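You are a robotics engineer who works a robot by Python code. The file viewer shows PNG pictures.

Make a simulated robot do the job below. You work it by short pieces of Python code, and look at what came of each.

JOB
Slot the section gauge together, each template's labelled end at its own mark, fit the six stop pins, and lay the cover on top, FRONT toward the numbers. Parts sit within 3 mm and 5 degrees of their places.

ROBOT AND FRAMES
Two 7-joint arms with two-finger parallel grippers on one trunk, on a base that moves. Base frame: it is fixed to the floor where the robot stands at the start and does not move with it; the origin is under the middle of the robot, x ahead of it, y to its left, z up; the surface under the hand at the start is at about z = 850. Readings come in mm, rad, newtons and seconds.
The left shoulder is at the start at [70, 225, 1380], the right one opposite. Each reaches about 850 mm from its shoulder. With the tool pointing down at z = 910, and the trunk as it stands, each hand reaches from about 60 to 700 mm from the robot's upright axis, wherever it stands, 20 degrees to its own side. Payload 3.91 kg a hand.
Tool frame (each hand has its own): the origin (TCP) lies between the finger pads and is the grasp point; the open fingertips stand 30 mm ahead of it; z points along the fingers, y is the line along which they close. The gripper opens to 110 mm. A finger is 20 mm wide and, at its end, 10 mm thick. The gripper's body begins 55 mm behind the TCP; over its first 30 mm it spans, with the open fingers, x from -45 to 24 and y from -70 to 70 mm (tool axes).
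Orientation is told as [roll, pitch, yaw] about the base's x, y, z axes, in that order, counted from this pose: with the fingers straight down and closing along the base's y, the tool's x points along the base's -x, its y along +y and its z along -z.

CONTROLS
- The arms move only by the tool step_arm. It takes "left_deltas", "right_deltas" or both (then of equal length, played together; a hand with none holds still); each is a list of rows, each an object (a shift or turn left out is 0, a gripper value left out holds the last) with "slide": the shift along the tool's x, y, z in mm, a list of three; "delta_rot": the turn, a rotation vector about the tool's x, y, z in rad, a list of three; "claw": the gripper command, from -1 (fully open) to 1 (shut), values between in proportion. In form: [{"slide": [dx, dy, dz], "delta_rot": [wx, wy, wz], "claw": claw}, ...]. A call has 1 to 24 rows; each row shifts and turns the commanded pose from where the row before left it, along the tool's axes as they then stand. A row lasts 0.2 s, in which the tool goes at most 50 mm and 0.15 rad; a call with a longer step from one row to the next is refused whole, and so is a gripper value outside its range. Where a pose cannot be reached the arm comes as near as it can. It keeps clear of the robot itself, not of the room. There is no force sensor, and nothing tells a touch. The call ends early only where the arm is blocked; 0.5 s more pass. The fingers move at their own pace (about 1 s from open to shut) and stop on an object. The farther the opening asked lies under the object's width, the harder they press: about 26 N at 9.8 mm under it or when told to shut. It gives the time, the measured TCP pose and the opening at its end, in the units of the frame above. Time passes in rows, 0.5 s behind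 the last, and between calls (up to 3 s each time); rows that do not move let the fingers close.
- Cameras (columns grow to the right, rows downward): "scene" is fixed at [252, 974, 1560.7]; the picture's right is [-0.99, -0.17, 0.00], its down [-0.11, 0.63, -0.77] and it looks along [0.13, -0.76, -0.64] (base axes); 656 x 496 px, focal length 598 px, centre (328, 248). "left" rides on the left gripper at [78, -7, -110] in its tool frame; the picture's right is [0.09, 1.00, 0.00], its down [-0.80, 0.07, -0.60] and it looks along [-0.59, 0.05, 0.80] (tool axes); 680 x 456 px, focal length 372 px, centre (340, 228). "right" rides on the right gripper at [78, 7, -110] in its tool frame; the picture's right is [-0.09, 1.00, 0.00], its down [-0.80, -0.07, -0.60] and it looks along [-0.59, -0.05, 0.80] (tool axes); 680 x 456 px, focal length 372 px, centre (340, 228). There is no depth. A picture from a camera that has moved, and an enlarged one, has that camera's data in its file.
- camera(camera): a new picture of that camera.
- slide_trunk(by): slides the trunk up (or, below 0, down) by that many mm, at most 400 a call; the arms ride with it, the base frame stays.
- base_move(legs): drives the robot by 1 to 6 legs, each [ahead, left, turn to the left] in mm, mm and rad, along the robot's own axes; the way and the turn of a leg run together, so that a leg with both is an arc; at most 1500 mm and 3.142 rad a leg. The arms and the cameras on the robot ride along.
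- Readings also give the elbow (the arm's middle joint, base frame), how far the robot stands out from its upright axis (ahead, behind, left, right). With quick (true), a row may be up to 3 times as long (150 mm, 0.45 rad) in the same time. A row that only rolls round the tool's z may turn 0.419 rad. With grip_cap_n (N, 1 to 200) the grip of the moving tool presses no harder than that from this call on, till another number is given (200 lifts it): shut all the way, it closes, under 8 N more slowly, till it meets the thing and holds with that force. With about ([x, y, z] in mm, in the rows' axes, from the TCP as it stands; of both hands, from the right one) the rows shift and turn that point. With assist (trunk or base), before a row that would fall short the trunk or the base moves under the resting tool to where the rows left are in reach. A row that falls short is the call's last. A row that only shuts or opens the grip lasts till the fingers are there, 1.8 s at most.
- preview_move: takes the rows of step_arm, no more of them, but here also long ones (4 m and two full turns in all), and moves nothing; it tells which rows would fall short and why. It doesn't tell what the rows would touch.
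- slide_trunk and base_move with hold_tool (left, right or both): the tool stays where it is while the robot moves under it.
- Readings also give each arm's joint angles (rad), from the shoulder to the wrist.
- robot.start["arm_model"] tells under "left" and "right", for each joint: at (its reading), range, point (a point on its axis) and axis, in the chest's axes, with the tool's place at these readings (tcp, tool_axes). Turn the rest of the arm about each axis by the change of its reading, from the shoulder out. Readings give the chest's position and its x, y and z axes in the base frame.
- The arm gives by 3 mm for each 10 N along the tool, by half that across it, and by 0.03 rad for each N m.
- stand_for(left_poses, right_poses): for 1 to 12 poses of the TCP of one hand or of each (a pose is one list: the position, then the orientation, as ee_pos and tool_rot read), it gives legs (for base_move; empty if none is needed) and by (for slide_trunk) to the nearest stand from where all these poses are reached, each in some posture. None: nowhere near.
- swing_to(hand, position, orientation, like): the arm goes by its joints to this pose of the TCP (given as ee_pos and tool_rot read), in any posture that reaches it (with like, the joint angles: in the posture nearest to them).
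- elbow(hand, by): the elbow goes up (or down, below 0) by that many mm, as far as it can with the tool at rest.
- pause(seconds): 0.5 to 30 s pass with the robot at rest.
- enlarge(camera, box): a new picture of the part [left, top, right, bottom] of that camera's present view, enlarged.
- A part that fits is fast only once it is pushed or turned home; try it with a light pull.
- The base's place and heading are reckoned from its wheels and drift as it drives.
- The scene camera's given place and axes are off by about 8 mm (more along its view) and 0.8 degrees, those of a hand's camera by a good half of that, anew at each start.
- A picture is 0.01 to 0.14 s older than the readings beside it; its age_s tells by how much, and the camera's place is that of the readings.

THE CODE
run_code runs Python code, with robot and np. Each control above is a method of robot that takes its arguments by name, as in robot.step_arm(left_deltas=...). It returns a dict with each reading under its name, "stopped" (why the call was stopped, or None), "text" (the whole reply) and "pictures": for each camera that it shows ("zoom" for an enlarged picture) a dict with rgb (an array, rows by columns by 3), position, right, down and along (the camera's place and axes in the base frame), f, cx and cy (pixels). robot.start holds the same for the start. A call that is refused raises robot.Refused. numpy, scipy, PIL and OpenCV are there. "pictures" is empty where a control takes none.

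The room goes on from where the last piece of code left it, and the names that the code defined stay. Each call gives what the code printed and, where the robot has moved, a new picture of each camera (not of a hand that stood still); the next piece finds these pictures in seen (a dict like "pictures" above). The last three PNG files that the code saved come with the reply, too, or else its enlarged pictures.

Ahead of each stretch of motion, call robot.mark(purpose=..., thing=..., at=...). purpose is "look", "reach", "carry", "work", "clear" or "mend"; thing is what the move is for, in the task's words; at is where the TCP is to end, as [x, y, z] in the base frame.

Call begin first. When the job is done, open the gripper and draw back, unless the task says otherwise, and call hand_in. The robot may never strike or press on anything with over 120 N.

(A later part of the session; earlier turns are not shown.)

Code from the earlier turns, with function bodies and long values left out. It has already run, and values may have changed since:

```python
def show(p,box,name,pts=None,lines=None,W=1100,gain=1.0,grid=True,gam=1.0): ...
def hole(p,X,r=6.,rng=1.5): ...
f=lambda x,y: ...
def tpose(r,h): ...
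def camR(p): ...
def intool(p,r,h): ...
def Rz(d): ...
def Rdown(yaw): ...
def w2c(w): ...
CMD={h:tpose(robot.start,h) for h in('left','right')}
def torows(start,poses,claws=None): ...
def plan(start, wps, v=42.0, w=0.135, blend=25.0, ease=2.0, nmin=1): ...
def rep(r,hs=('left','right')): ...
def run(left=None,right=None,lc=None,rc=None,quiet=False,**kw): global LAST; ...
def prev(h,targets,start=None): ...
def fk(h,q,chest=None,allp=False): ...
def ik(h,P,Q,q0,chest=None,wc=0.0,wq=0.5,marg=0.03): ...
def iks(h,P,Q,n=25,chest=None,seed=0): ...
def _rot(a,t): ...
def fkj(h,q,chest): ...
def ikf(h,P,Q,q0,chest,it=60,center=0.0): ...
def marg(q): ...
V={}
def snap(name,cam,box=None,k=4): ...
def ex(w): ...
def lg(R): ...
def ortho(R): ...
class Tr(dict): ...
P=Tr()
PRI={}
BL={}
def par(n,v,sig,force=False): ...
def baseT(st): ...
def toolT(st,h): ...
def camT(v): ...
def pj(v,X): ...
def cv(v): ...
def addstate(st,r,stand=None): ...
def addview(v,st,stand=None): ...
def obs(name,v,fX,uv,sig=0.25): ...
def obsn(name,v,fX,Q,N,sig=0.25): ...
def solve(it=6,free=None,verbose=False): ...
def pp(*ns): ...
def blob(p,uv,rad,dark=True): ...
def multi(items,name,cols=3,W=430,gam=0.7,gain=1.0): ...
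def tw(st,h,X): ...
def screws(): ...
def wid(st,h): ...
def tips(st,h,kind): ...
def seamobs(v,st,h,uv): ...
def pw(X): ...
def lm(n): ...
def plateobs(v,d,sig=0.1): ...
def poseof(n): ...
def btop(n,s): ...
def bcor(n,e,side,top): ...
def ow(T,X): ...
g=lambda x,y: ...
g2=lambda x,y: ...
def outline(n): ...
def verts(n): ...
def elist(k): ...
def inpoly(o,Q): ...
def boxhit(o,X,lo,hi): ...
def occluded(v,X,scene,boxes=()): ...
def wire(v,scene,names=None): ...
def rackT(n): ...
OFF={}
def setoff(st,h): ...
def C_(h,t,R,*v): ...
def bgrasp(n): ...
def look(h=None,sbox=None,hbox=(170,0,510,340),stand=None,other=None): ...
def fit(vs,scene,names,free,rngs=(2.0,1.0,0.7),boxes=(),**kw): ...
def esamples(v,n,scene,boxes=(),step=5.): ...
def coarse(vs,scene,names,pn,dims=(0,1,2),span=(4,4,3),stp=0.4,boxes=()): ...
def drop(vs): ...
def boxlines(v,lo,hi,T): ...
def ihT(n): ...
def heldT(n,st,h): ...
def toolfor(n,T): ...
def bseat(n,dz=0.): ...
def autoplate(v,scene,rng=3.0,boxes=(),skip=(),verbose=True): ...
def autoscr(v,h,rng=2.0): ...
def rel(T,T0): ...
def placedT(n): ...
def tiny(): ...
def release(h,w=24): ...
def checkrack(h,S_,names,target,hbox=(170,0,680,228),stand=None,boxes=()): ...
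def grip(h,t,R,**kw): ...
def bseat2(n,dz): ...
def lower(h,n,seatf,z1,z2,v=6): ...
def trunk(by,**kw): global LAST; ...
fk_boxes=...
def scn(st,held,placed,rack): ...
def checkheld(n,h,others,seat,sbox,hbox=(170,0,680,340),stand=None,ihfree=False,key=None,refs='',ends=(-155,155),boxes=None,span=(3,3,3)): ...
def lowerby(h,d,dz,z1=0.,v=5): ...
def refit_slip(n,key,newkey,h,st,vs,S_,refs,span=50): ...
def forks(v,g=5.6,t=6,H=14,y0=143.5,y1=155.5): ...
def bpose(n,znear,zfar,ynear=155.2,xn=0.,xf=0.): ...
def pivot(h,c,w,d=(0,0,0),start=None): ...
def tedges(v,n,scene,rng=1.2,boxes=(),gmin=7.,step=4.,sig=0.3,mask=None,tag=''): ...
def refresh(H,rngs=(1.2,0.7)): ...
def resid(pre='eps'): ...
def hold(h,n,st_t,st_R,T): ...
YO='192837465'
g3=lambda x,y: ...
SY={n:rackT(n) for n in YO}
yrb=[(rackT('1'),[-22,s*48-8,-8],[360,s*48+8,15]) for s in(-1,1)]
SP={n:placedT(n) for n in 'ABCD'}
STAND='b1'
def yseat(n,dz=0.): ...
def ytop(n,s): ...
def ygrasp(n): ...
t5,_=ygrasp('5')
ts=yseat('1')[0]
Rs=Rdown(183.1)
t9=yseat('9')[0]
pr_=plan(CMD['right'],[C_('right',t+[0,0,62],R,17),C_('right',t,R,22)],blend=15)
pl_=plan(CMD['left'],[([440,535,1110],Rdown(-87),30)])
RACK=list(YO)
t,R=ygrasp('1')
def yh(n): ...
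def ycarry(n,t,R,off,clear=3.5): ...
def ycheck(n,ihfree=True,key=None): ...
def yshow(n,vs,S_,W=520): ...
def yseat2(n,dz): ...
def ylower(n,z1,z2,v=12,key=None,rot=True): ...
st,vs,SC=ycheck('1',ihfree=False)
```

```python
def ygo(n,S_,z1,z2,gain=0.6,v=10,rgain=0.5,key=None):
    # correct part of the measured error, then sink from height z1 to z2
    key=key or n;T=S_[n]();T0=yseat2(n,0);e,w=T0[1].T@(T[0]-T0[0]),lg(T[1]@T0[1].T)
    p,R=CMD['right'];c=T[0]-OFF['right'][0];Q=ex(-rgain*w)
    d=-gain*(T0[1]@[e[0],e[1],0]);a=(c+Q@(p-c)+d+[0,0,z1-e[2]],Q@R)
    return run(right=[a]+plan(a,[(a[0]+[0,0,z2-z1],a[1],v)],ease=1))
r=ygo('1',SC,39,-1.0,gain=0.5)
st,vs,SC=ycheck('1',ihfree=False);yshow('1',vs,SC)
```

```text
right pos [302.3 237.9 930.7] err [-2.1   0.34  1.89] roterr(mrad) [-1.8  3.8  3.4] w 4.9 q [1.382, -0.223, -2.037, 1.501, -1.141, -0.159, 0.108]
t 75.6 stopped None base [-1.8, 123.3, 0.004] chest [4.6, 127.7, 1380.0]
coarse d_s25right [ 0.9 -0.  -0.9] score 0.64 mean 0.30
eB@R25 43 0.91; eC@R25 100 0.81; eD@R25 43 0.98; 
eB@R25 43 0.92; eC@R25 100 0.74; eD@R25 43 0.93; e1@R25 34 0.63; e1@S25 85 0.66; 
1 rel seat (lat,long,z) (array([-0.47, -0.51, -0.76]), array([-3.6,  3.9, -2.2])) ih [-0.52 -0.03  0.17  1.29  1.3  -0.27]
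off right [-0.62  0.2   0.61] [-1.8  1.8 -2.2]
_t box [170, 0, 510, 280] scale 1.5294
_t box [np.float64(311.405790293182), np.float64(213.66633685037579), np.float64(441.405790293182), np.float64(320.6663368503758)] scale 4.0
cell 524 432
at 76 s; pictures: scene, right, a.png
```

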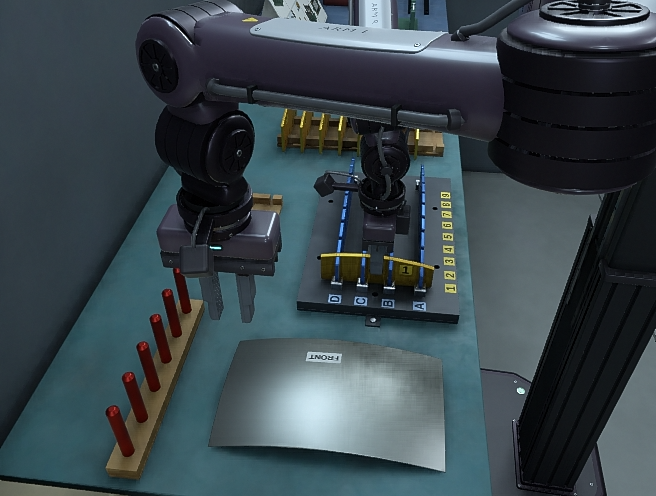

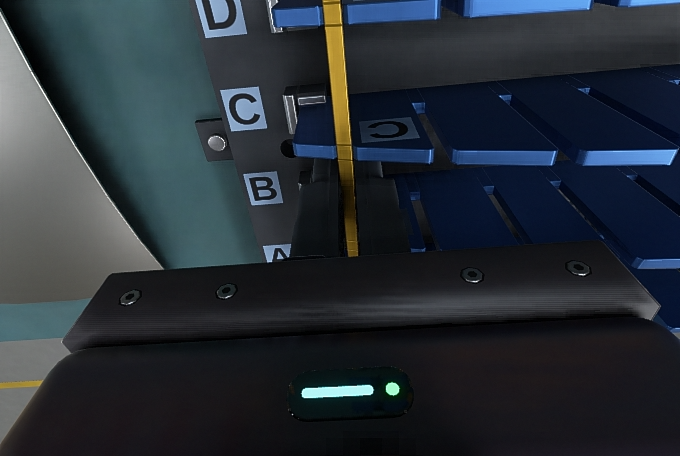

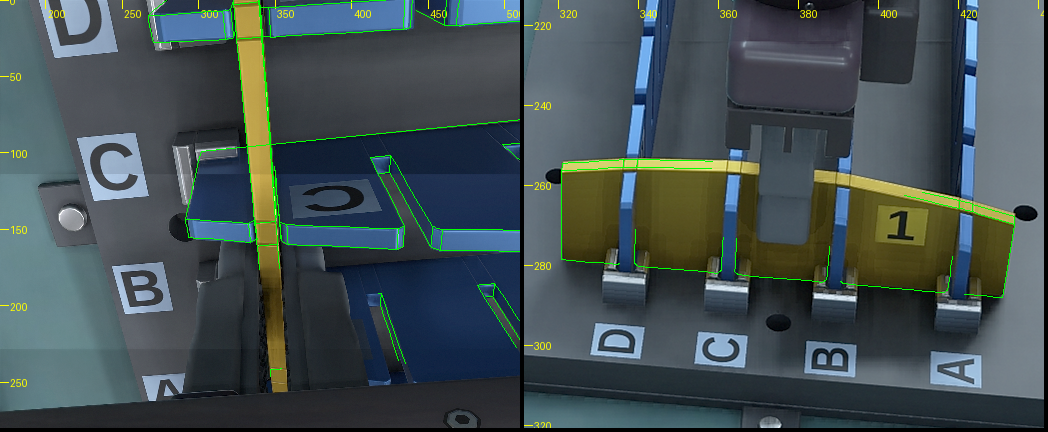

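```python
def yfetch(prev_n,n,off):
    par('pl'+prev_n,np.zeros(6),[0.4,0.4,0.05,0.2,5,3]);SP[prev_n]=placedT(prev_n)
    p0,R_=CMD['right']
    robot.mark(purpose='clear',thing='template '+prev_n,at=[float(p0[0]),float(p0[1]),1003.])
    release('right',16)
    OFF['right']=off;t,R=ygrasp(n)
    robot.mark(purpose='reach',thing='template '+n,at=[float(x) for x in t])
    ps=plan(CMD['right'],[([p0[0],p0[1],1003.],R_,30),C_('right',[t[0],t[1],990.],R),C_('right',t,R,22)],blend=14,w=0.145)
    k=next(i for i,q in enumerate(ps) if q[0][2]>995)
    r=run(right=ps,rc=[None]*(k+1)+[w2c(23)])
    if np.abs(np.array(r['right_ee_pos'])-t).max()>5: raise Exception('off')
    S_={m:rackT(m) for m in RACK};i=RACK.index(n);ns=''.join(RACK[max(0,i-1):i+3])
    st,vs=checkrack('right',S_,ns,(t,R),hbox=(0,0,510,228),stand=STAND,boxes=yrb)
    return t,R,st,vs,S_
offR=(np.array([-0.8,-0.6,1.0]),ex([0.001,0.003,-0.002]))
t,R,st,vs,S_=yfetch('1','9',offR)
offR=OFF['right']
show(V[vs[0]],[0,0,510,280],'b',lines=wire(vs[0],S_),gam=0.7,W=600)
r=ycarry('9',t,R,(np.array([-0.8,0.4,0.4]),ex([0.001,0.004,0])))
st,vs,SC=ycheck('9');yshow('9',vs,SC,600)
```

```text
right pos [ 271.2 -269.5  929.3] err [2.9 1.  1.5] roterr(mrad) [-1.9  1.8  5.9] w 22.4 q [1.408, 1.571, -2.176, 2.035, -0.859, -0.321, 0.286]
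t 81.4 stopped None base [-1.8, 123.3, 0.004] chest [3.8, 123.4, 1387.8]
coarse d_s26right [-0.4 -0.  -0.6] score 0.75 mean 0.29
e9@R26 50 0.60; e2@R26 54 0.40; e8@R26 90 0.48; 
tool - target [ 2.2   1.11 -0.43] [-4.8 -0.6  7.1]
off right [1.4  0.51 0.57] [-3.9  2.4  5.1]
b box [0, 0, 510, 280] scale 1.1765
width 4.8
right pos [ 317.3  -31.6 1016.9] err [-1.   -1.15 -0.46] roterr(mrad) [2.2 3.1 1.1] w 4.8 q [1.604, 0.785, -2.025, 2.251, -1.211, -0.251, -0.209]
t 87.1 stopped None base [-1.8, 123.3, 0.004] chest [5.3, 123.8, 1383.4]
coarse d_s27right [ 0.3  1.2 -1.2] score 0.62 mean 0.36
eA@R27 129 0.54; eB@R27 161 0.35; eC@R27 165 1.00; eD@R27 17 0.33; 
coarse ih9 [-0.  -1.2 -0.4] score 0.78 mean 0.60
eA@R27 129 0.57; eB@R27 161 0.36; eC@R27 165 1.01; eD@R27 17 0.28; e9@R27 33 0.08; e9@S27 171 0.36; 
9 rel seat (lat,long,z) (array([-1.49,  0.03, 74.6 ]), array([-0.6, -4. , -4.6])) ih [ 0.08  0.01 -0.9  -1.19 -0.15 -0.85]
off right [-0.87 -1.46 -1.06] [ 6.2  3.5 -5.4]
_t box [170, 0, 510, 280] scale 1.7647
_t box [np.float64(321.73827400897073), np.float64(89.82669070147051), np.float64(451.73827400897073), np.float64(196.8266907014705)] scale 4.6154
cell 604 498
at 87 s; pictures: scene, right, b.png, a.png
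```

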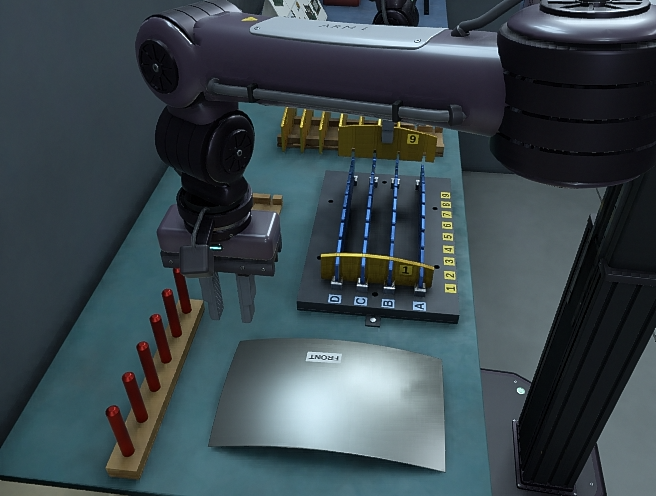

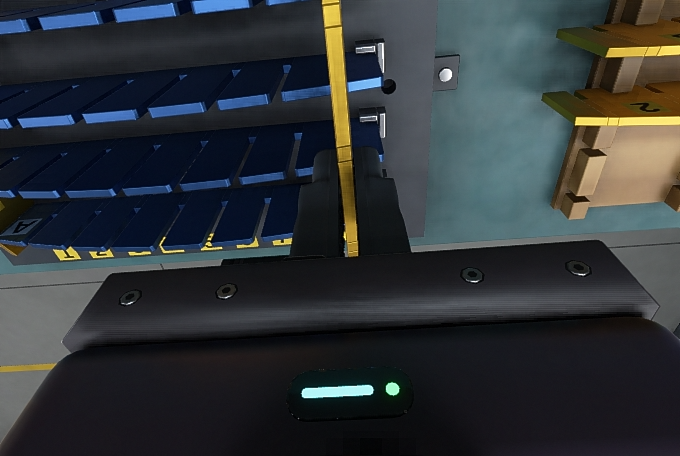

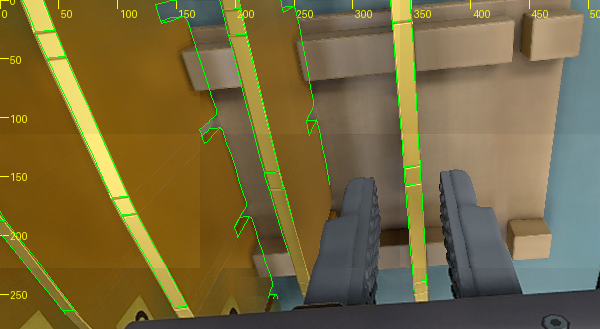

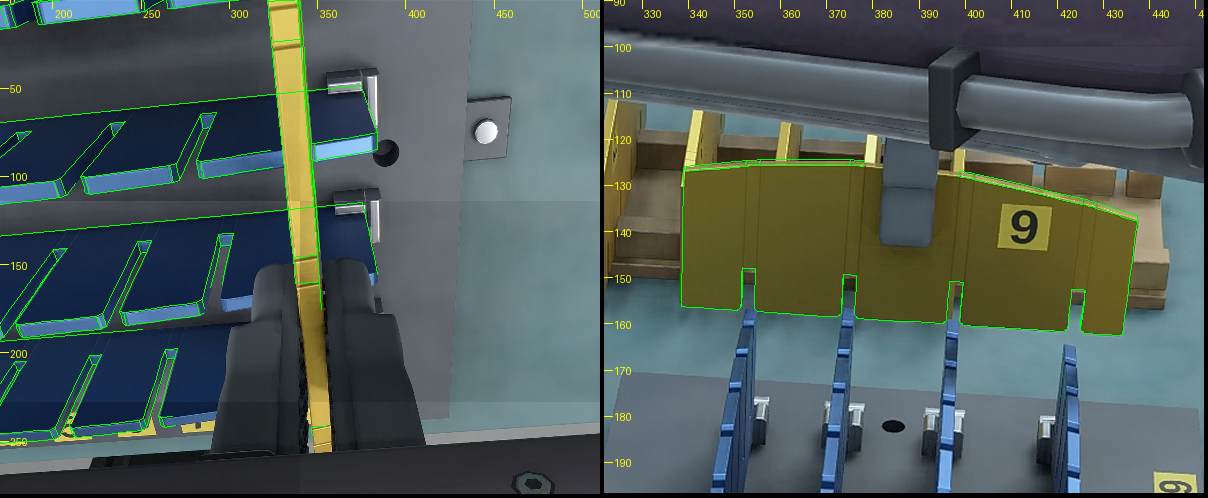

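```python
def rebase_blue(vs,S_,st):
    for k in [k for k in BL if k[0]=='e' and k[1] in 'ABCD' and k.split('@')[-1] not in vs and int(V[k.split('@')[-1]]['st'][1:])>2 and k.split('@')[-1] not in('L6','L9','L17')]: del BL[k]
    for n in 'ABCD': PRI['pl'+n]=(np.array([0.15,0.2,0,0,0,0.3]),np.array([0.2,0.3,0.05,0.2,4,1.0]))
    autoplate(vs[0],S_,2.0)
    fit(vs,S_,'ABCD',['d_'+st+'right']+['pl'+b for b in 'ABCD'],rngs=(1.2,0.8),boxes=fk_boxes)
    print([P['pl'+b][:2] for b in 'ABCD'])
rebase_blue(vs,SC,st);fit(vs,SC,'9',['d_'+st+'right','ih9'],rngs=(0.8,),boxes=fk_boxes);print(rel(SC['9'](),yseat2('9',0)));setoff(st,'right')
def yinsert(n,S_,gain=0.65):
    T=S_[n]();z0=rel(T,yseat(n))[0][2]
    r=ygo(n,S_,min(z0,yh(n)+1.5),yh(n)-33,gain=gain,v=9)
    e=np.array(r['right_ee_pos'])-CMD['right'][0]-OFF['right'][0]
    if e[2]>3.5: print('CAUGHT',e);return False
    p,R=CMD['right'];r=run(right=plan(CMD['right'],[(p+[0,0,-(yh(n)-33)-1.0],R,10)],ease=1))
    e=np.array(r['right_ee_pos'])-CMD['right'][0]-OFF['right'][0]
    return e[2]<3.5
ok=yinsert('9',SC);print(ok)
st,vs,SC=ycheck('9',ihfree=False);yshow('9',vs,SC)
```

```text
R27 plate marks [] 
eA@R27 131 0.23; eB@R27 161 0.30; eC@R27 166 0.24; eD@R27 18 0.50; e9@R27 33 0.08; e9@S27 171 0.41; eA@S27 191 0.41; eB@S27 149 0.33; eC@S27 145 0.14; eD@S27 202 0.27; 
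[array([-0.11,  0.19]), array([0.06, 0.31]), array([0.22, 0.03]), array([ 0.18, -0.09])]
eA@R27 131 0.21; eB@R27 161 0.32; eC@R27 166 0.26; eD@R27 18 0.27; e9@R27 33 0.13; e9@S27 175 0.35; eA@S27 191 0.41; eB@S27 149 0.33; eC@S27 145 0.14; eD@S27 202 0.27; 
(array([-1.31, -0.01, 74.71]), array([-3. , -1.5,  0.2]))
off right [-0.69 -1.2  -0.73] [ 3.4  3.4 -0.5]
right pos [318.6 -29.6 981.1] err [ 0.25 -0.06 -0.22] roterr(mrad) [4.  3.7 4.2] w 4.8 q [1.522, 0.749, -2.08, 2.166, -1.124, -0.328, -0.274]
t 88.7 stopped None base [-1.8, 123.3, 0.004] chest [5.1, 124.3, 1387.3]
right pos [318.8 -29.  943.4] err [0.45 0.54 1.74] roterr(mrad) [3.8 6.7 3.2] w 4.8 q [1.433, 0.717, -2.115, 2.068, -1.038, -0.382, -0.351]
t 89.9 stopped None base [-1.8, 123.3, 0.004] chest [5.1, 124.6, 1387.4]
True
coarse d_s28right [-0.3 -0.  -1.5] score 0.64 mean 0.29
eB@R28 36 0.71; eC@R28 129 0.50; eD@R28 55 0.86; 
eB@R28 36 0.48; eC@R28 129 0.52; eD@R28 55 0.84; e9@R28 32 0.12; e9@S28 164 0.41; 
9 rel seat (lat,long,z) (array([ 0.15, -0.34,  0.36]), array([ 2.4, -1.7, -1.8])) ih [ 0.02 -0.02 -0.68 -0.89  2.29 -0.66]
off right [-0.19 -0.63  0.63] [ 4.2  7.3 -2.4]
_t box [170, 0, 510, 280] scale 1.5294
_t box [np.float64(319.1085004190898), np.float64(122.70377859331677), np.float64(449.1085004190898), np.float64(229.70377859331677)] scale 4.0
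cell 524 432
at 90 s; pictures: scene, right, a.png
```

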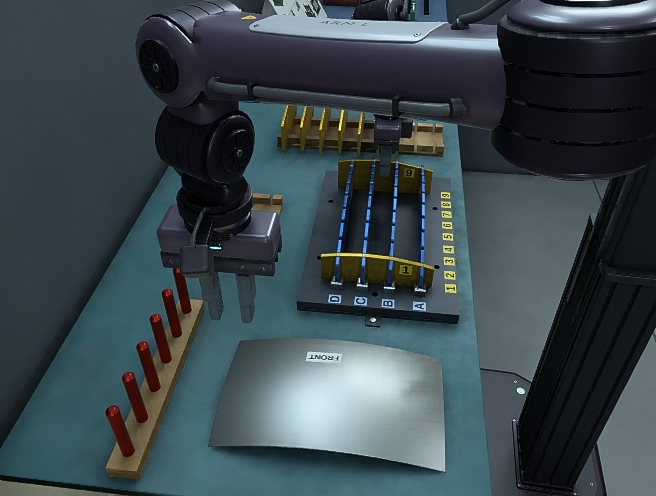

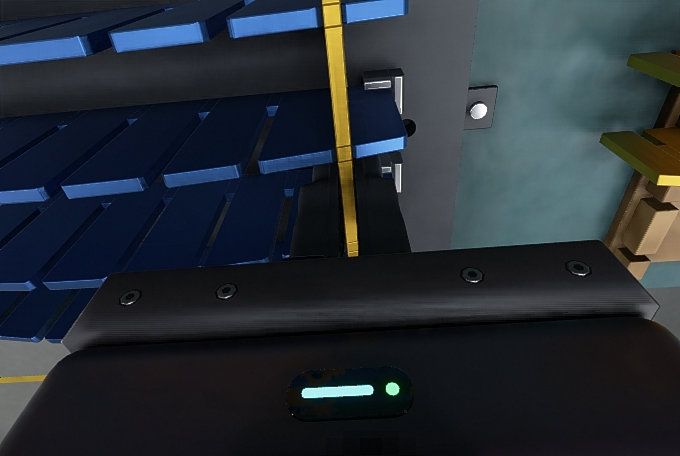

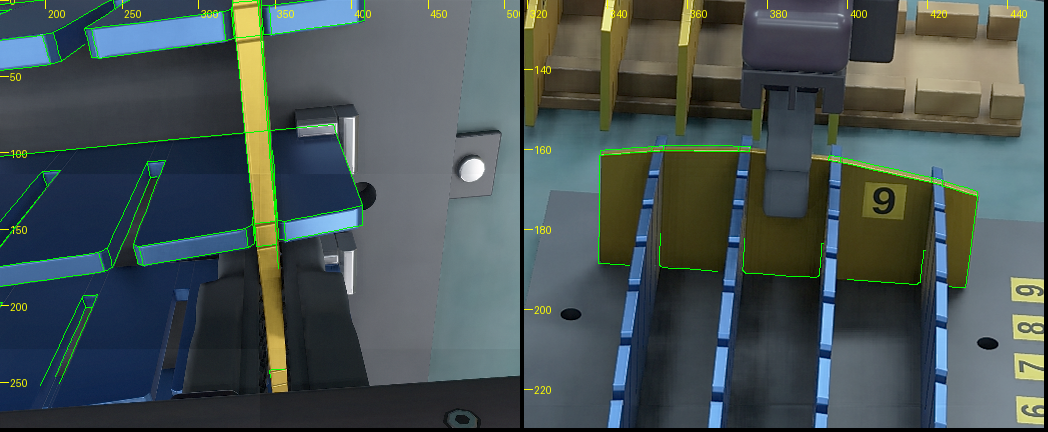

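```python
import io,contextlib
def quiet(f,*a,keep=('rel seat','tool - target','width','CAUGHT','STOPPED','right pos','left pos'),**k):
    b=io.StringIO()
    try:
        with contextlib.redirect_stdout(b): o=f(*a,**k)
    except Exception:
        print(b.getvalue());raise
    for l in b.getvalue().split('\n'):
        if any(x in l for x in keep): print(l)
    return o
def worst(vs): return max(np.median(np.abs(BL[k][0]())) for k in BL if k[0]=='e' and k.split('@')[-1] in vs and len(BL[k][0]())>30)
offR=(np.array([0.3,0,0.8]),ex([-0.001,0.003,0.001]));offP=(np.array([-0.7,-0.2,0.]),ex([0.003,0.004,0]))
def ynext(prev_n,n):
    t,R,st,vs,S_=quiet(yfetch,prev_n,n,offR);print('fit',round(worst(vs),2))
    if worst(vs)>1.1: raise Exception('bad fit')
    quiet(ycarry,n,t,R,offP)
    st,vs,SC=quiet(ycheck,n);print('fit',round(worst(vs),2),OFF['right'][0]);quiet(yshow,n,vs,SC,500)
    return st,vs,SC
st,vs,SC=ynext('9','2')
```

```text
right pos [ 310.7 -267.7  923.9] err [ 1.64  1.1  -0.56] roterr(mrad) [0.  2.1 7.9] w 22.5 q [1.384, 1.452, -2.114, 1.934, -0.88, -0.26, 0.335]
tool - target [-0.2  -0.36 -1.51] [0.3 0.5 5.1]
fit 0.86
width 4.7
right pos [ 304.5  206.6 1010.1] err [-0.82  0.49  0.25] roterr(mrad) [-6.   4.7  2.1] w 4.7 q [1.578, -0.098, -1.939, 1.768, -1.215, -0.065, 0.229]
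2 rel seat (lat,long,z) (array([-0.32, -0.53, 70.21]), array([ 1.1,  8.5, -0.1])) ih [ 0.7  -0.04  1.02  1.01  1.94  0.57]
fit 0.55 [-0.67  0.11  0.19]
at 101 s; pictures: scene, right, a.png
```

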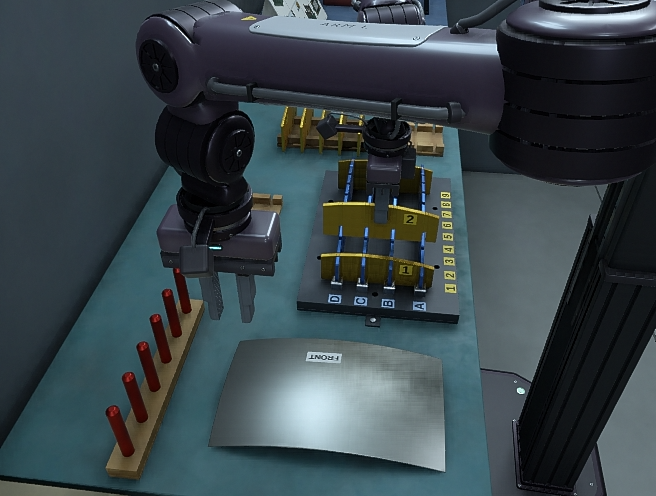

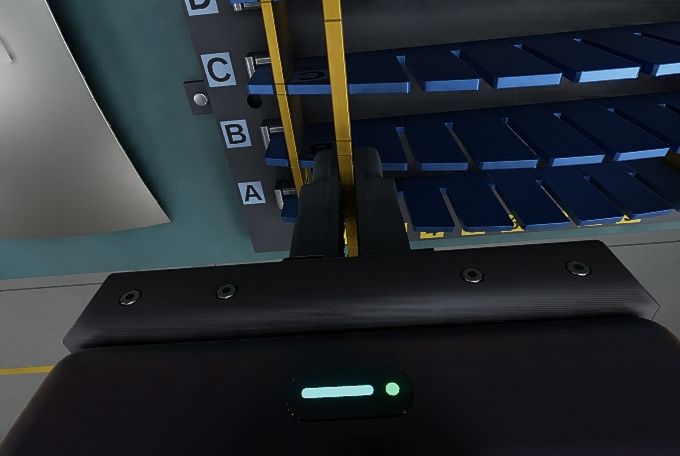

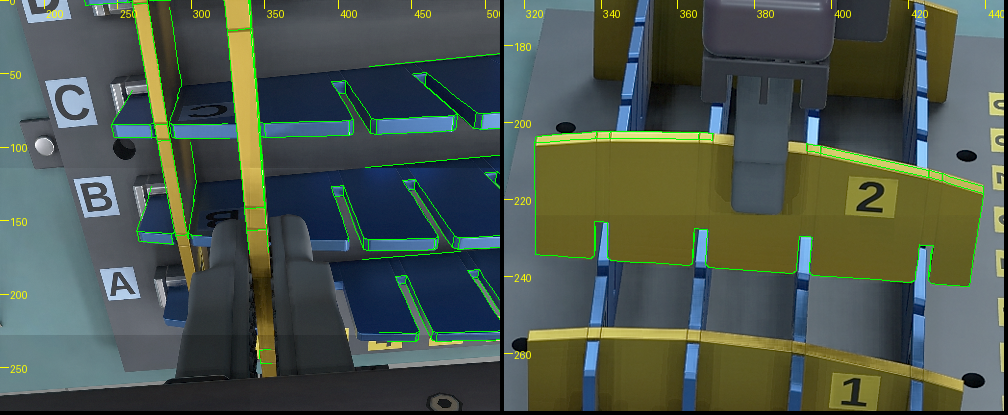

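```python
def yfinish(n,SC):
    ok=quiet(yinsert,n,SC)
    st,vs,SC=quiet(ycheck,n,ihfree=False);e=rel(SC[n](),yseat(n));print('fit',round(worst(vs),2))
    c=pj(vs[1],ow(SC[n](),[0,0,40]))[0];quiet(show,V[vs[1]],[c[0]-65,c[1]-35,c[0]+65,c[1]+35],'b',W=600,gam=0.7)
    if not ok or e[0][2]>1.2 or abs(e[1][0])>12: raise Exception('not seated')
    return st,vs,SC
st,vs,SC=yfinish('2',SC)
st,vs,SC=ynext('2','8')
```

```text
right pos [305.  207.  973.4] err [-0.    1.   -0.78] roterr(mrad) [-2.  -0.5  3.1] w 4.7 q [1.508, -0.115, -2.012, 1.707, -1.148, -0.127, 0.185]
right pos [306.3 205.9 939.3] err [ 1.3  -0.1   0.65] roterr(mrad) [-3.3  5.4  4.1] w 4.7 q [1.443, -0.134, -2.07, 1.63, -1.096, -0.157, 0.134]
2 rel seat (lat,long,z) (array([-0.14, -0.54,  0.04]), array([-0.9, -0.6, -3.2])) ih [ 0.7  -0.04  1.02  1.01  1.94  0.57]
fit 0.72
right pos [ 353.2 -266.9  933. ] err [ 2.02 -0.41 -0.6 ] roterr(mrad) [-3.1  3.9  5.5] w 22.8 q [1.517, 1.339, -2.183, 1.848, -0.925, -0.185, 0.398]
tool - target [ 0.94 -0.58 -0.9 ] [-1.4  1.3  4. ]
fit 0.98
width 5.1
right pos [ 319.     1.1 1029.3] err [ 2.53 -0.69  0.41] roterr(mrad) [ 0.3 -0.2  1.1] w 5.0 q [1.641, 0.654, -2.009, 2.241, -1.218, -0.202, -0.086]
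8 rel seat (lat,long,z) (array([-1.08, -2.79, 81.38]), array([-0.3, -3.8,  1. ])) ih [ 0.16 -0.01 -0.14  3.15 -1.8  -1.09]
fit 0.55 [ 1.82 -1.2   0.29]
at 115 s; pictures: scene, right, b.png, a.png
```

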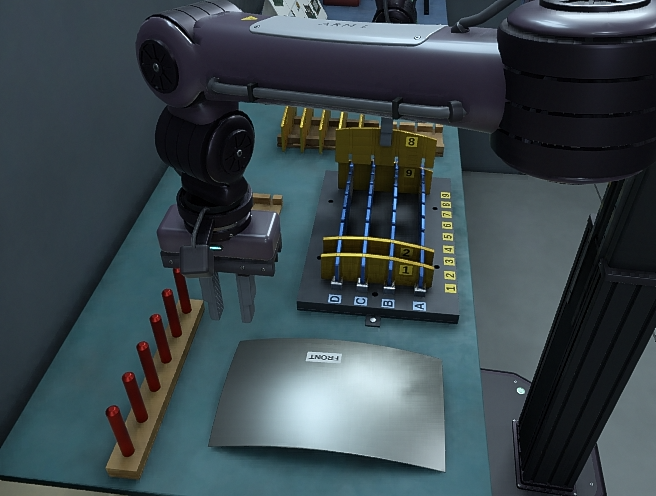

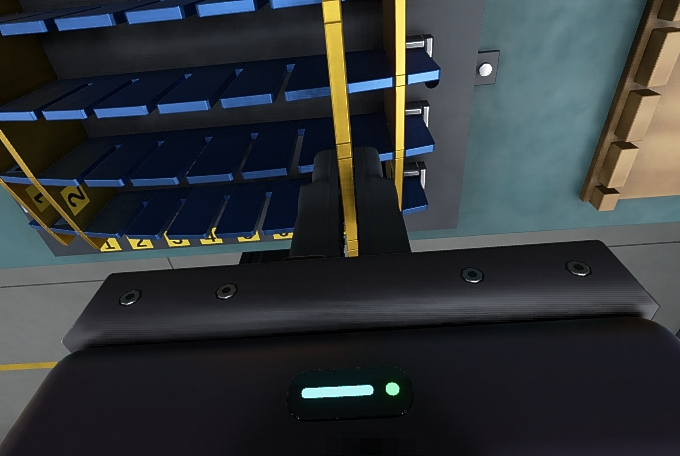

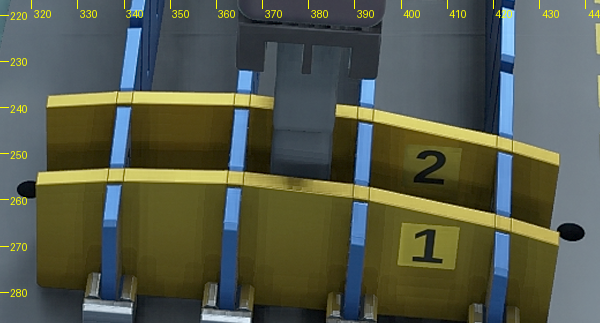

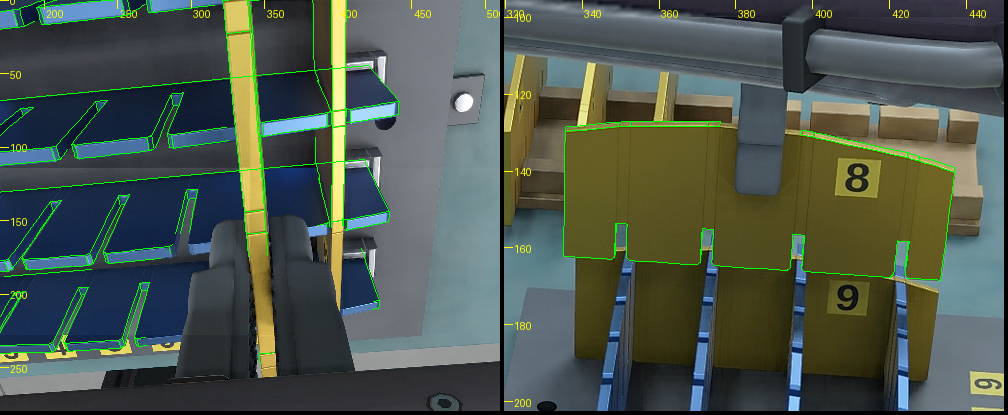

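```python
def shrink(e): 
    e=np.array(e,float);return e-np.sign(e)*np.minimum(0.45,0.35*np.abs(e))
def ygo(n,S_,z1,z2,gain=0.6,v=10,rgain=0.5,key=None):
    key=key or n;T=S_[n]();T0=yseat2(n,0);e,w=T0[1].T@(T[0]-T0[0]),lg(T[1]@T0[1].T)
    p,R=CMD['right'];c=T[0]-OFF['right'][0];Q=ex(-rgain*w)
    d=-(T0[1]@shrink([e[0],e[1],0]));a=(c+Q@(p-c)+d+[0,0,z1-e[2]],Q@R)
    return run(right=[a]+plan(a,[(a[0]+[0,0,z2-z1],a[1],v)],ease=1))
st,vs,SC=yfinish('8',SC)
offR=(np.array([0.9,-0.3,0.]),ex([-0.001,0.003,0.003]));offP=(np.array([0.,-0.2,0.]),ex([0.001,0.003,0]))
st,vs,SC=ynext('8','3')
```

```text
right pos [316.    2.3 993. ] err [ 1.81 -0.22  1.03] roterr(mrad) [2.  2.8 4.6] w 5.0 q [1.581, 0.621, -2.075, 2.182, -1.147, -0.276, -0.124]
right pos [316.2   2.  948.3] err [ 2.01 -0.52  1.78] roterr(mrad) [2.1 0.8 4.6] w 5.0 q [1.477, 0.588, -2.124, 2.077, -1.059, -0.354, -0.208]
8 rel seat (lat,long,z) (array([0.53, 0.38, 0.53]), array([ 0.8, -1.5,  1.9])) ih [ 0.16 -0.01 -0.14  3.15 -1.8  -1.09]
fit 0.96
right pos [ 392.7 -262.6  934.8] err [0.3  1.44 2.24] roterr(mrad) [-4.   3.8  2.9] w 22.8 q [1.501, 1.232, -2.124, 1.74, -0.96, -0.124, 0.426]
tool - target [-0.76  0.94  1.44] [-2.4  1.2 -1.1]
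fit 0.79
width 4.7
right pos [ 308.7  169.3 1026.1] err [ 2.11 -0.82  1.14] roterr(mrad) [-2.   3.9  6.1] w 4.7 q [1.644, 0.028, -1.941, 1.915, -1.201, -0.054, 0.236]
3 rel seat (lat,long,z) (array([-0.87,  0.22, 79.94]), array([2.6, 1.6, 3.4])) ih [-1.08  0.05 -0.63  0.67  0.64 -0.22]
fit 0.66 [ 1.14 -0.79  0.63]
at 130 s; pictures: scene, right, b.png, a.png
```

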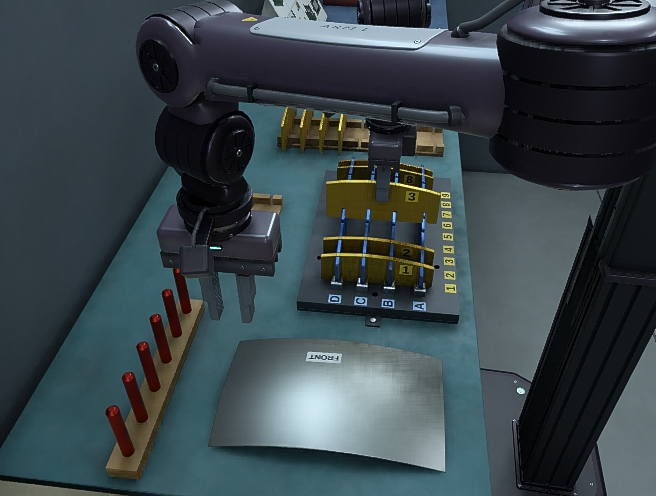

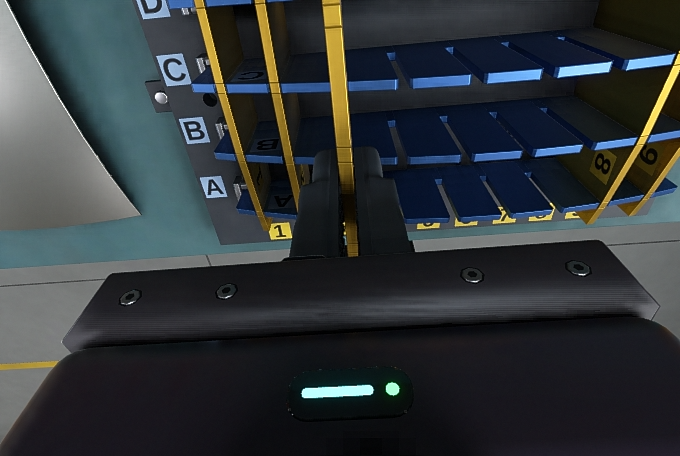

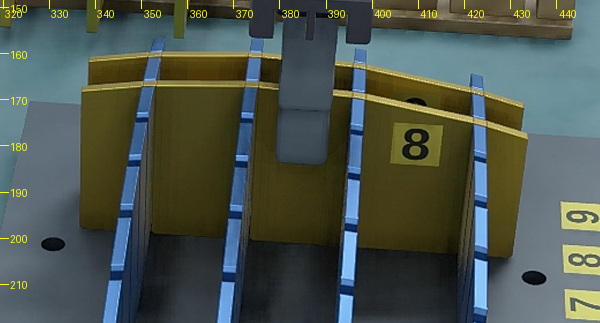

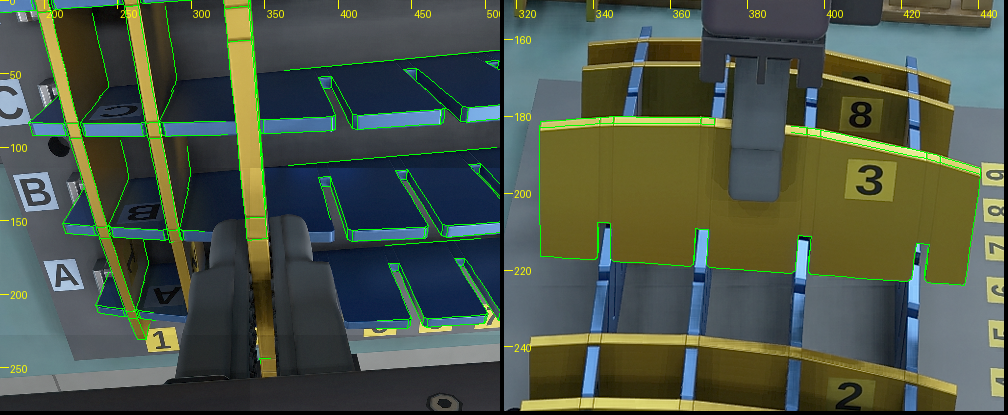

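```python
st,vs,SC=yfinish('3',SC)
offR=(np.array([0.5,0.2,0.5]),ex([-0.002,0.003,0.002]));offP=(np.array([0.8,-0.6,0.4]),ex([0.001,0.003,0.001]))
st,vs,SC=ynext('3','7')
```

```text
right pos [308.2 170.4 989.2] err [ 1.54 -0.23  2.  ] roterr(mrad) [-2.9  5.2  7.8] w 4.7 q [1.592, -0.007, -2.025, 1.852, -1.129, -0.103, 0.204]
right pos [308.6 170.6 946. ] err [ 1.94 -0.03  1.97] roterr(mrad) [-2.8  3.2  7.8] w 4.7 q [1.506, -0.037, -2.1, 1.763, -1.066, -0.164, 0.15]
3 rel seat (lat,long,z) (array([-0.15,  0.46, -0.2 ]), array([0.2, 2.3, 1.1])) ih [-1.08  0.05 -0.63  0.67  0.64 -0.22]
fit 1.08
right pos [ 436.5 -263.1  939.6] err [ 1.67 -0.92  1.41] roterr(mrad) [-3.2  6.9  5.4] w 23.0 q [1.517, 1.1, -2.14, 1.583, -0.955, -0.033, 0.428]
tool - target [ 1.01 -2.26  0.69] [-0.3  1.9  1.4]
fit 0.86
width 4.6
right pos [ 316.3   33.9 1037.3] err [ 3.09 -0.63  0.59] roterr(mrad) [ 2.9  7.7 -0.9] w 4.6 q [1.681, 0.517, -2.014, 2.213, -1.196, -0.148, 0.026]
7 rel seat (lat,long,z) (array([-0.78,  0.53, 84.84]), array([ 6.9, -3.1, -2.2])) ih [-1.28  0.14 -0.35 -1.92 -0.06  0.  ]
fit 0.39 [ 2.16 -1.58  0.29]
at 142 s; pictures: scene, right, b.png, a.png
```

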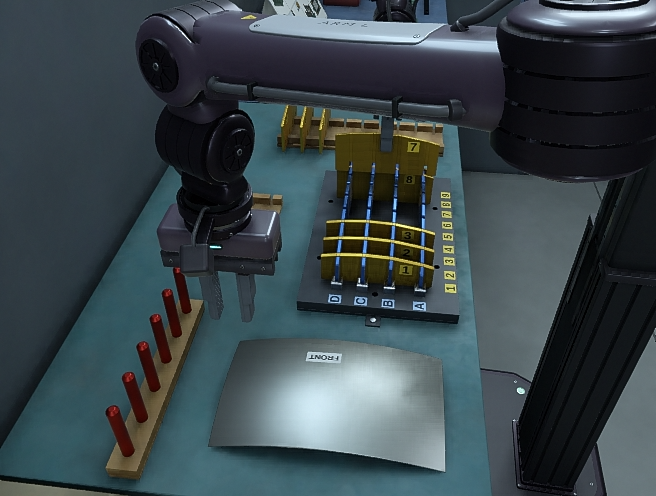

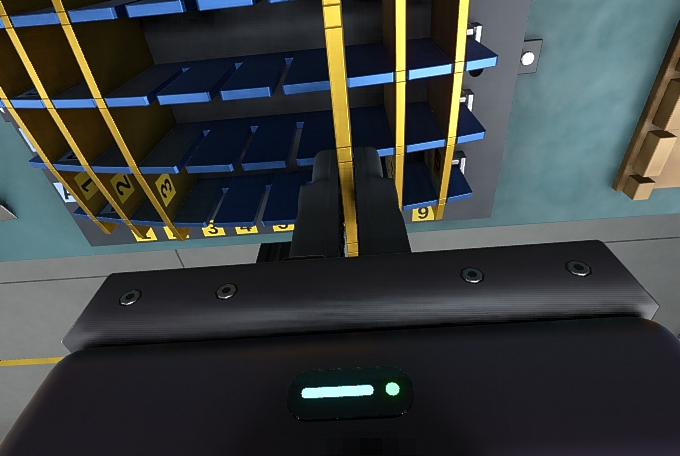

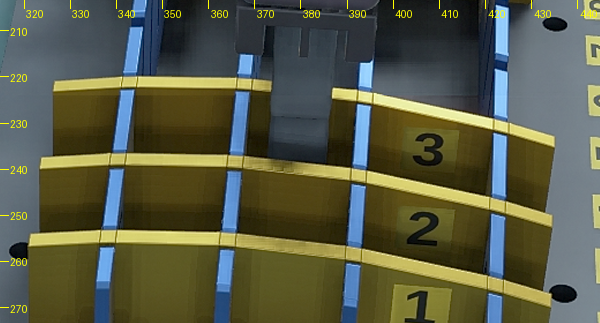

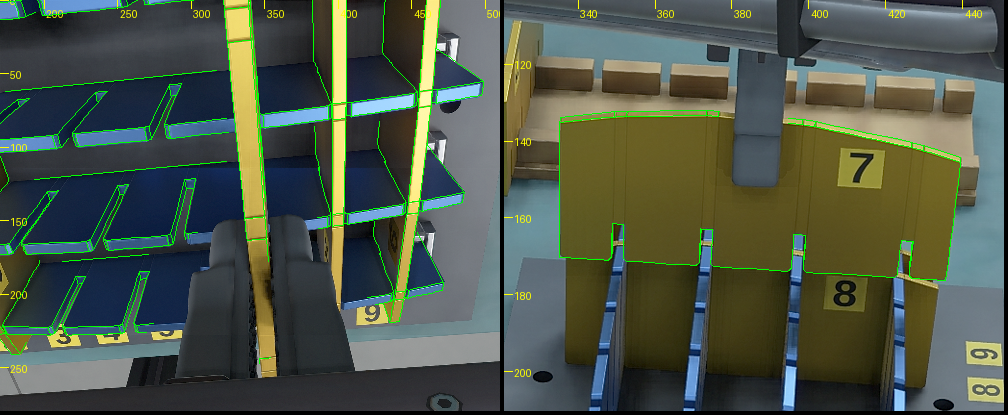

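```python
st,vs,SC=yfinish('7',SC)
offR=(np.array([0.8,-0.5,0.7]),ex([-0.002,0.004,0.003]));offP=(np.array([1.2,-0.8,0.4]),ex([0.0,0.004,0.001]))
st,vs,SC=ynext('7','4')
```

```text
right pos [ 314.6   34.1 1000.9] err [ 1.3  -1.07  0.94] roterr(mrad) [-7.3  2.6 -0. ] w 4.6 q [1.6, 0.475, -2.068, 2.145, -1.15, -0.239, -0.009]
right pos [313.7  34.6 953.2] err [ 0.4  -0.57  2.33] roterr(mrad) [-5.2  0.7  2. ] w 4.6 q [1.492, 0.447, -2.131, 2.037, -1.063, -0.328, -0.096]
7 rel seat (lat,long,z) (array([-0.31,  0.4 ,  0.43]), array([-4.4,  8.4, -1.8])) ih [-1.28  0.14 -0.35 -1.92 -0.06  0.  ]
fit 1.01
right pos [ 477.5 -258.5  938.2] err [1.12 0.78 1.36] roterr(mrad) [-2.2  8.   2. ] w 22.6 q [1.48, 0.983, -2.082, 1.424, -0.983, 0.03, 0.412]
tool - target [1.09 0.47 0.65] [ 0.3  2.3 -0.3]
fit 0.62
width 4.9
right pos [ 309.9  136.7 1035.7] err [ 2.77 -2.15  1.66] roterr(mrad) [-5.1  6.1 -0.9] w 4.8 q [1.623, 0.14, -1.927, 1.993, -1.236, -0.093, 0.206]
4 rel seat (lat,long,z) (array([-0.98, -0.99, 82.76]), array([ 3.1,  5.6, -1.2])) ih [-0.15 -0.03  0.56 -0.74  1.18 -0.04]
fit 0.62 [ 2.73 -1.33  0.5 ]
at 156 s; pictures: scene, right, b.png, a.png
```

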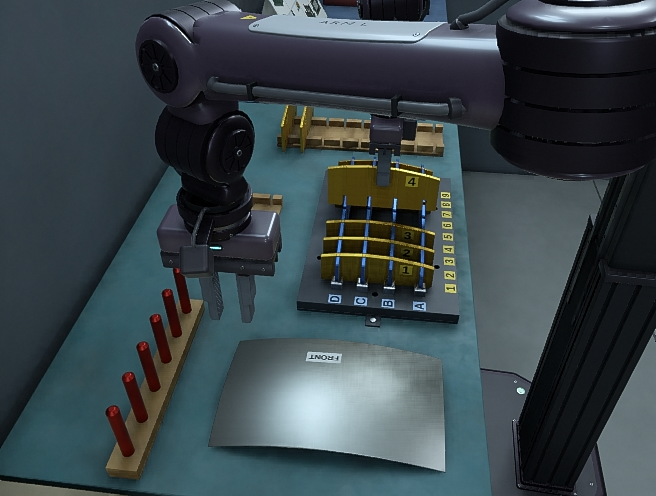

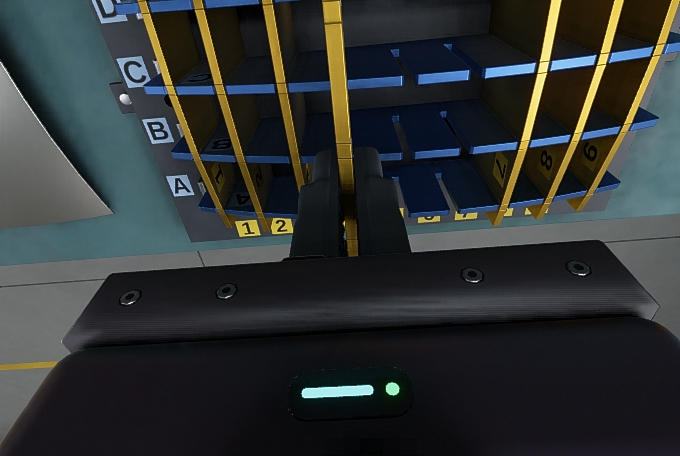

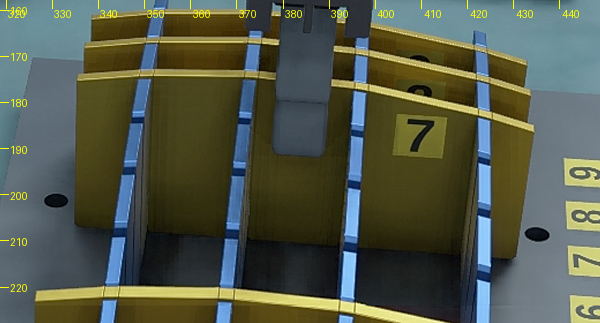

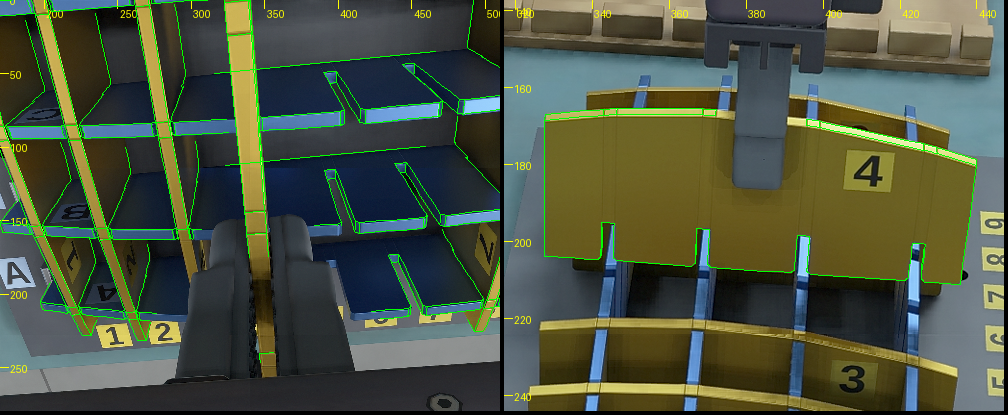

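```python
st,vs,SC=yfinish('4',SC)
offR=(np.array([1.2,-0.3,0.9]),ex([-0.002,0.005,0.003]));offP=(np.array([1.9,-1.2,0.4]),ex([0.0,0.005,0.0]))
st,vs,SC=ynext('4','6')
```

```text
right pos [307.8 137.2 999.7] err [ 1.41 -2.02  1.7 ] roterr(mrad) [2.3 3.  1.5] w 4.8 q [1.583, 0.115, -2.011, 1.951, -1.152, -0.155, 0.18]
right pos [308.  138.9 951.8] err [ 1.61 -0.32  1.52] roterr(mrad) [ 0.5 -1.1 -0.5] w 4.8 q [1.491, 0.086, -2.091, 1.855, -1.079, -0.232, 0.113]
4 rel seat (lat,long,z) (array([0.17, 0.4 , 0.34]), array([-3.1, -5.1, -3. ])) ih [-0.15 -0.03  0.56 -0.74  1.18 -0.04]
fit 0.87
right pos [ 518.6 -257.8  940.7] err [ 0.69 -0.67  0.76] roterr(mrad) [1.2 2.2 3.1] w 22.7 q [1.466, 0.867, -2.068, 1.244, -0.99, 0.11, 0.377]
tool - target [-0.47 -1.4   0.03] [ 4.6 -5.   1. ]
fit 0.87
width 4.9
right pos [ 310.3   68.  1039.4] err [ 0.06 -1.38 -1.15] roterr(mrad) [-1.3  4.7 -1.9] w 4.8 q [1.693, 0.372, -1.988, 2.173, -1.203, -0.115, 0.138]
6 rel seat (lat,long,z) (array([ 0.05,  1.07, 85.7 ]), array([-0.8,  6.6, -5.4])) ih [ 0.3   0.16 -0.45 -5.44  1.94  0.27]
fit 0.75 [ 0.61 -0.96 -0.53]
at 171 s; pictures: scene, right, b.png, a.png
```

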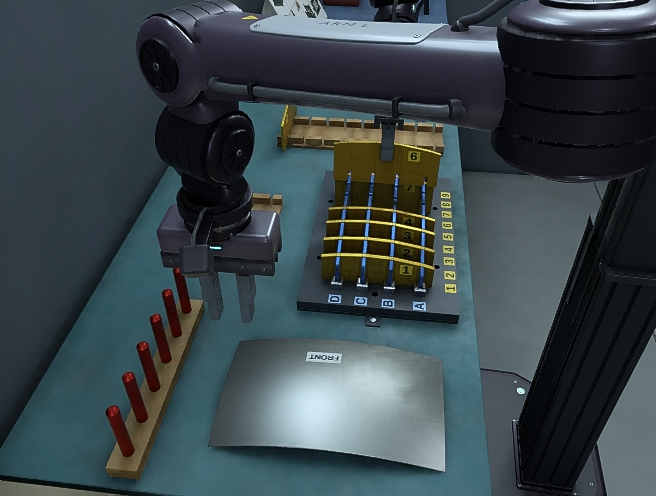

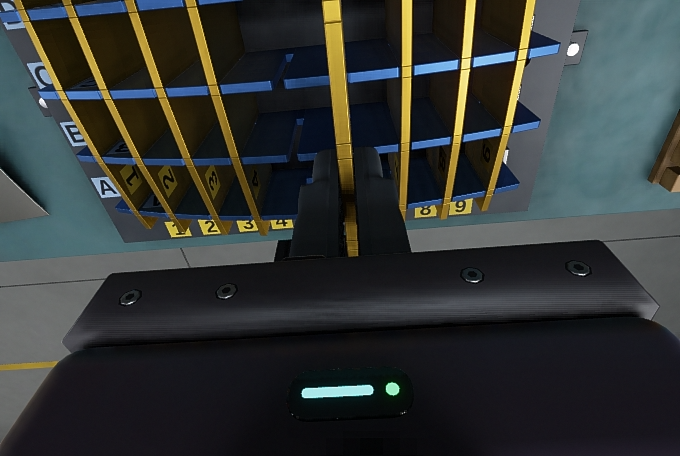

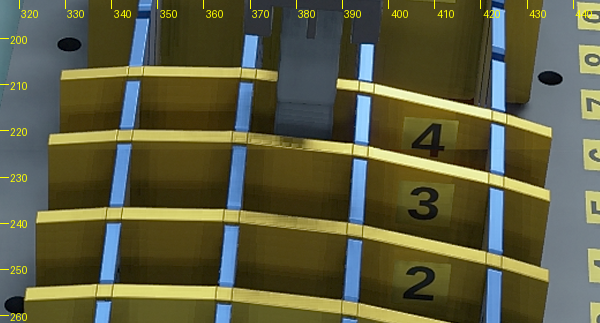

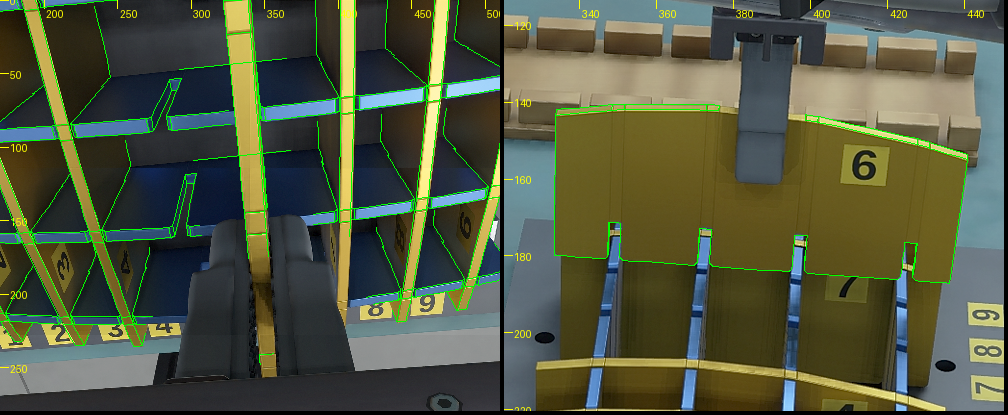

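```python
st,vs,SC=yfinish('6',SC)
offR=(np.array([0.8,-0.8,0.8]),ex([0.0,0.003,0.003]));offP=(np.array([1.5,-1.1,0.2]),ex([0.0,0.005,0.0]))
def worst(vs): return max([np.median(np.abs(BL[k][0]())) for k in BL if k[0]=='e' and k.split('@')[-1] in vs and len(BL[k][0]())>15]+[0])
st,vs,SC=ynext('6','5')
```

```text
right pos [ 312.1   67.9 1004.9] err [ 1.06 -1.21  0.36] roterr(mrad) [-4.7  6.1  0.4] w 4.8 q [1.62, 0.353, -2.047, 2.105, -1.152, -0.188, 0.075]
right pos [311.4  69.3 954.7] err [0.36 0.19 0.85] roterr(mrad) [-4.6  4.1  0.4] w 4.8 q [1.51, 0.323, -2.122, 1.998, -1.068, -0.283, -0.007]
6 rel seat (lat,long,z) (array([-0.41,  0.5 ,  0.02]), array([-1.1,  6.3,  1.6])) ih [ 0.3   0.16 -0.45 -5.44  1.94  0.27]
fit 0.79
right pos [ 562.1 -254.   939.6] err [1.7  0.35 0.3 ] roterr(mrad) [-1.   2.9  1.4] w 22.8 q [1.452, 0.705, -2.089, 1.005, -1.004, 0.223, 0.34]
tool - target [ 1.53  0.27 -0.23] [-0.1 -1.  -1.8]
fit 0.62
width 4.9
right pos [ 310.3  102.9 1041.6] err [ 1.5  -0.12  2.22] roterr(mrad) [0.8 3.2 0.1] w 4.8 q [1.67, 0.26, -1.955, 2.1, -1.211, -0.099, 0.182]
5 rel seat (lat,long,z) (array([ 0.51,  0.26, 86.64]), array([-1. , -1.5, -1.1])) ih [-1.   -0.04  0.6   0.37  0.24  0.08]
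fit 0.67 [ 2.16 -0.69  1.58]
at 185 s; pictures: scene, right, b.png, a.png
```

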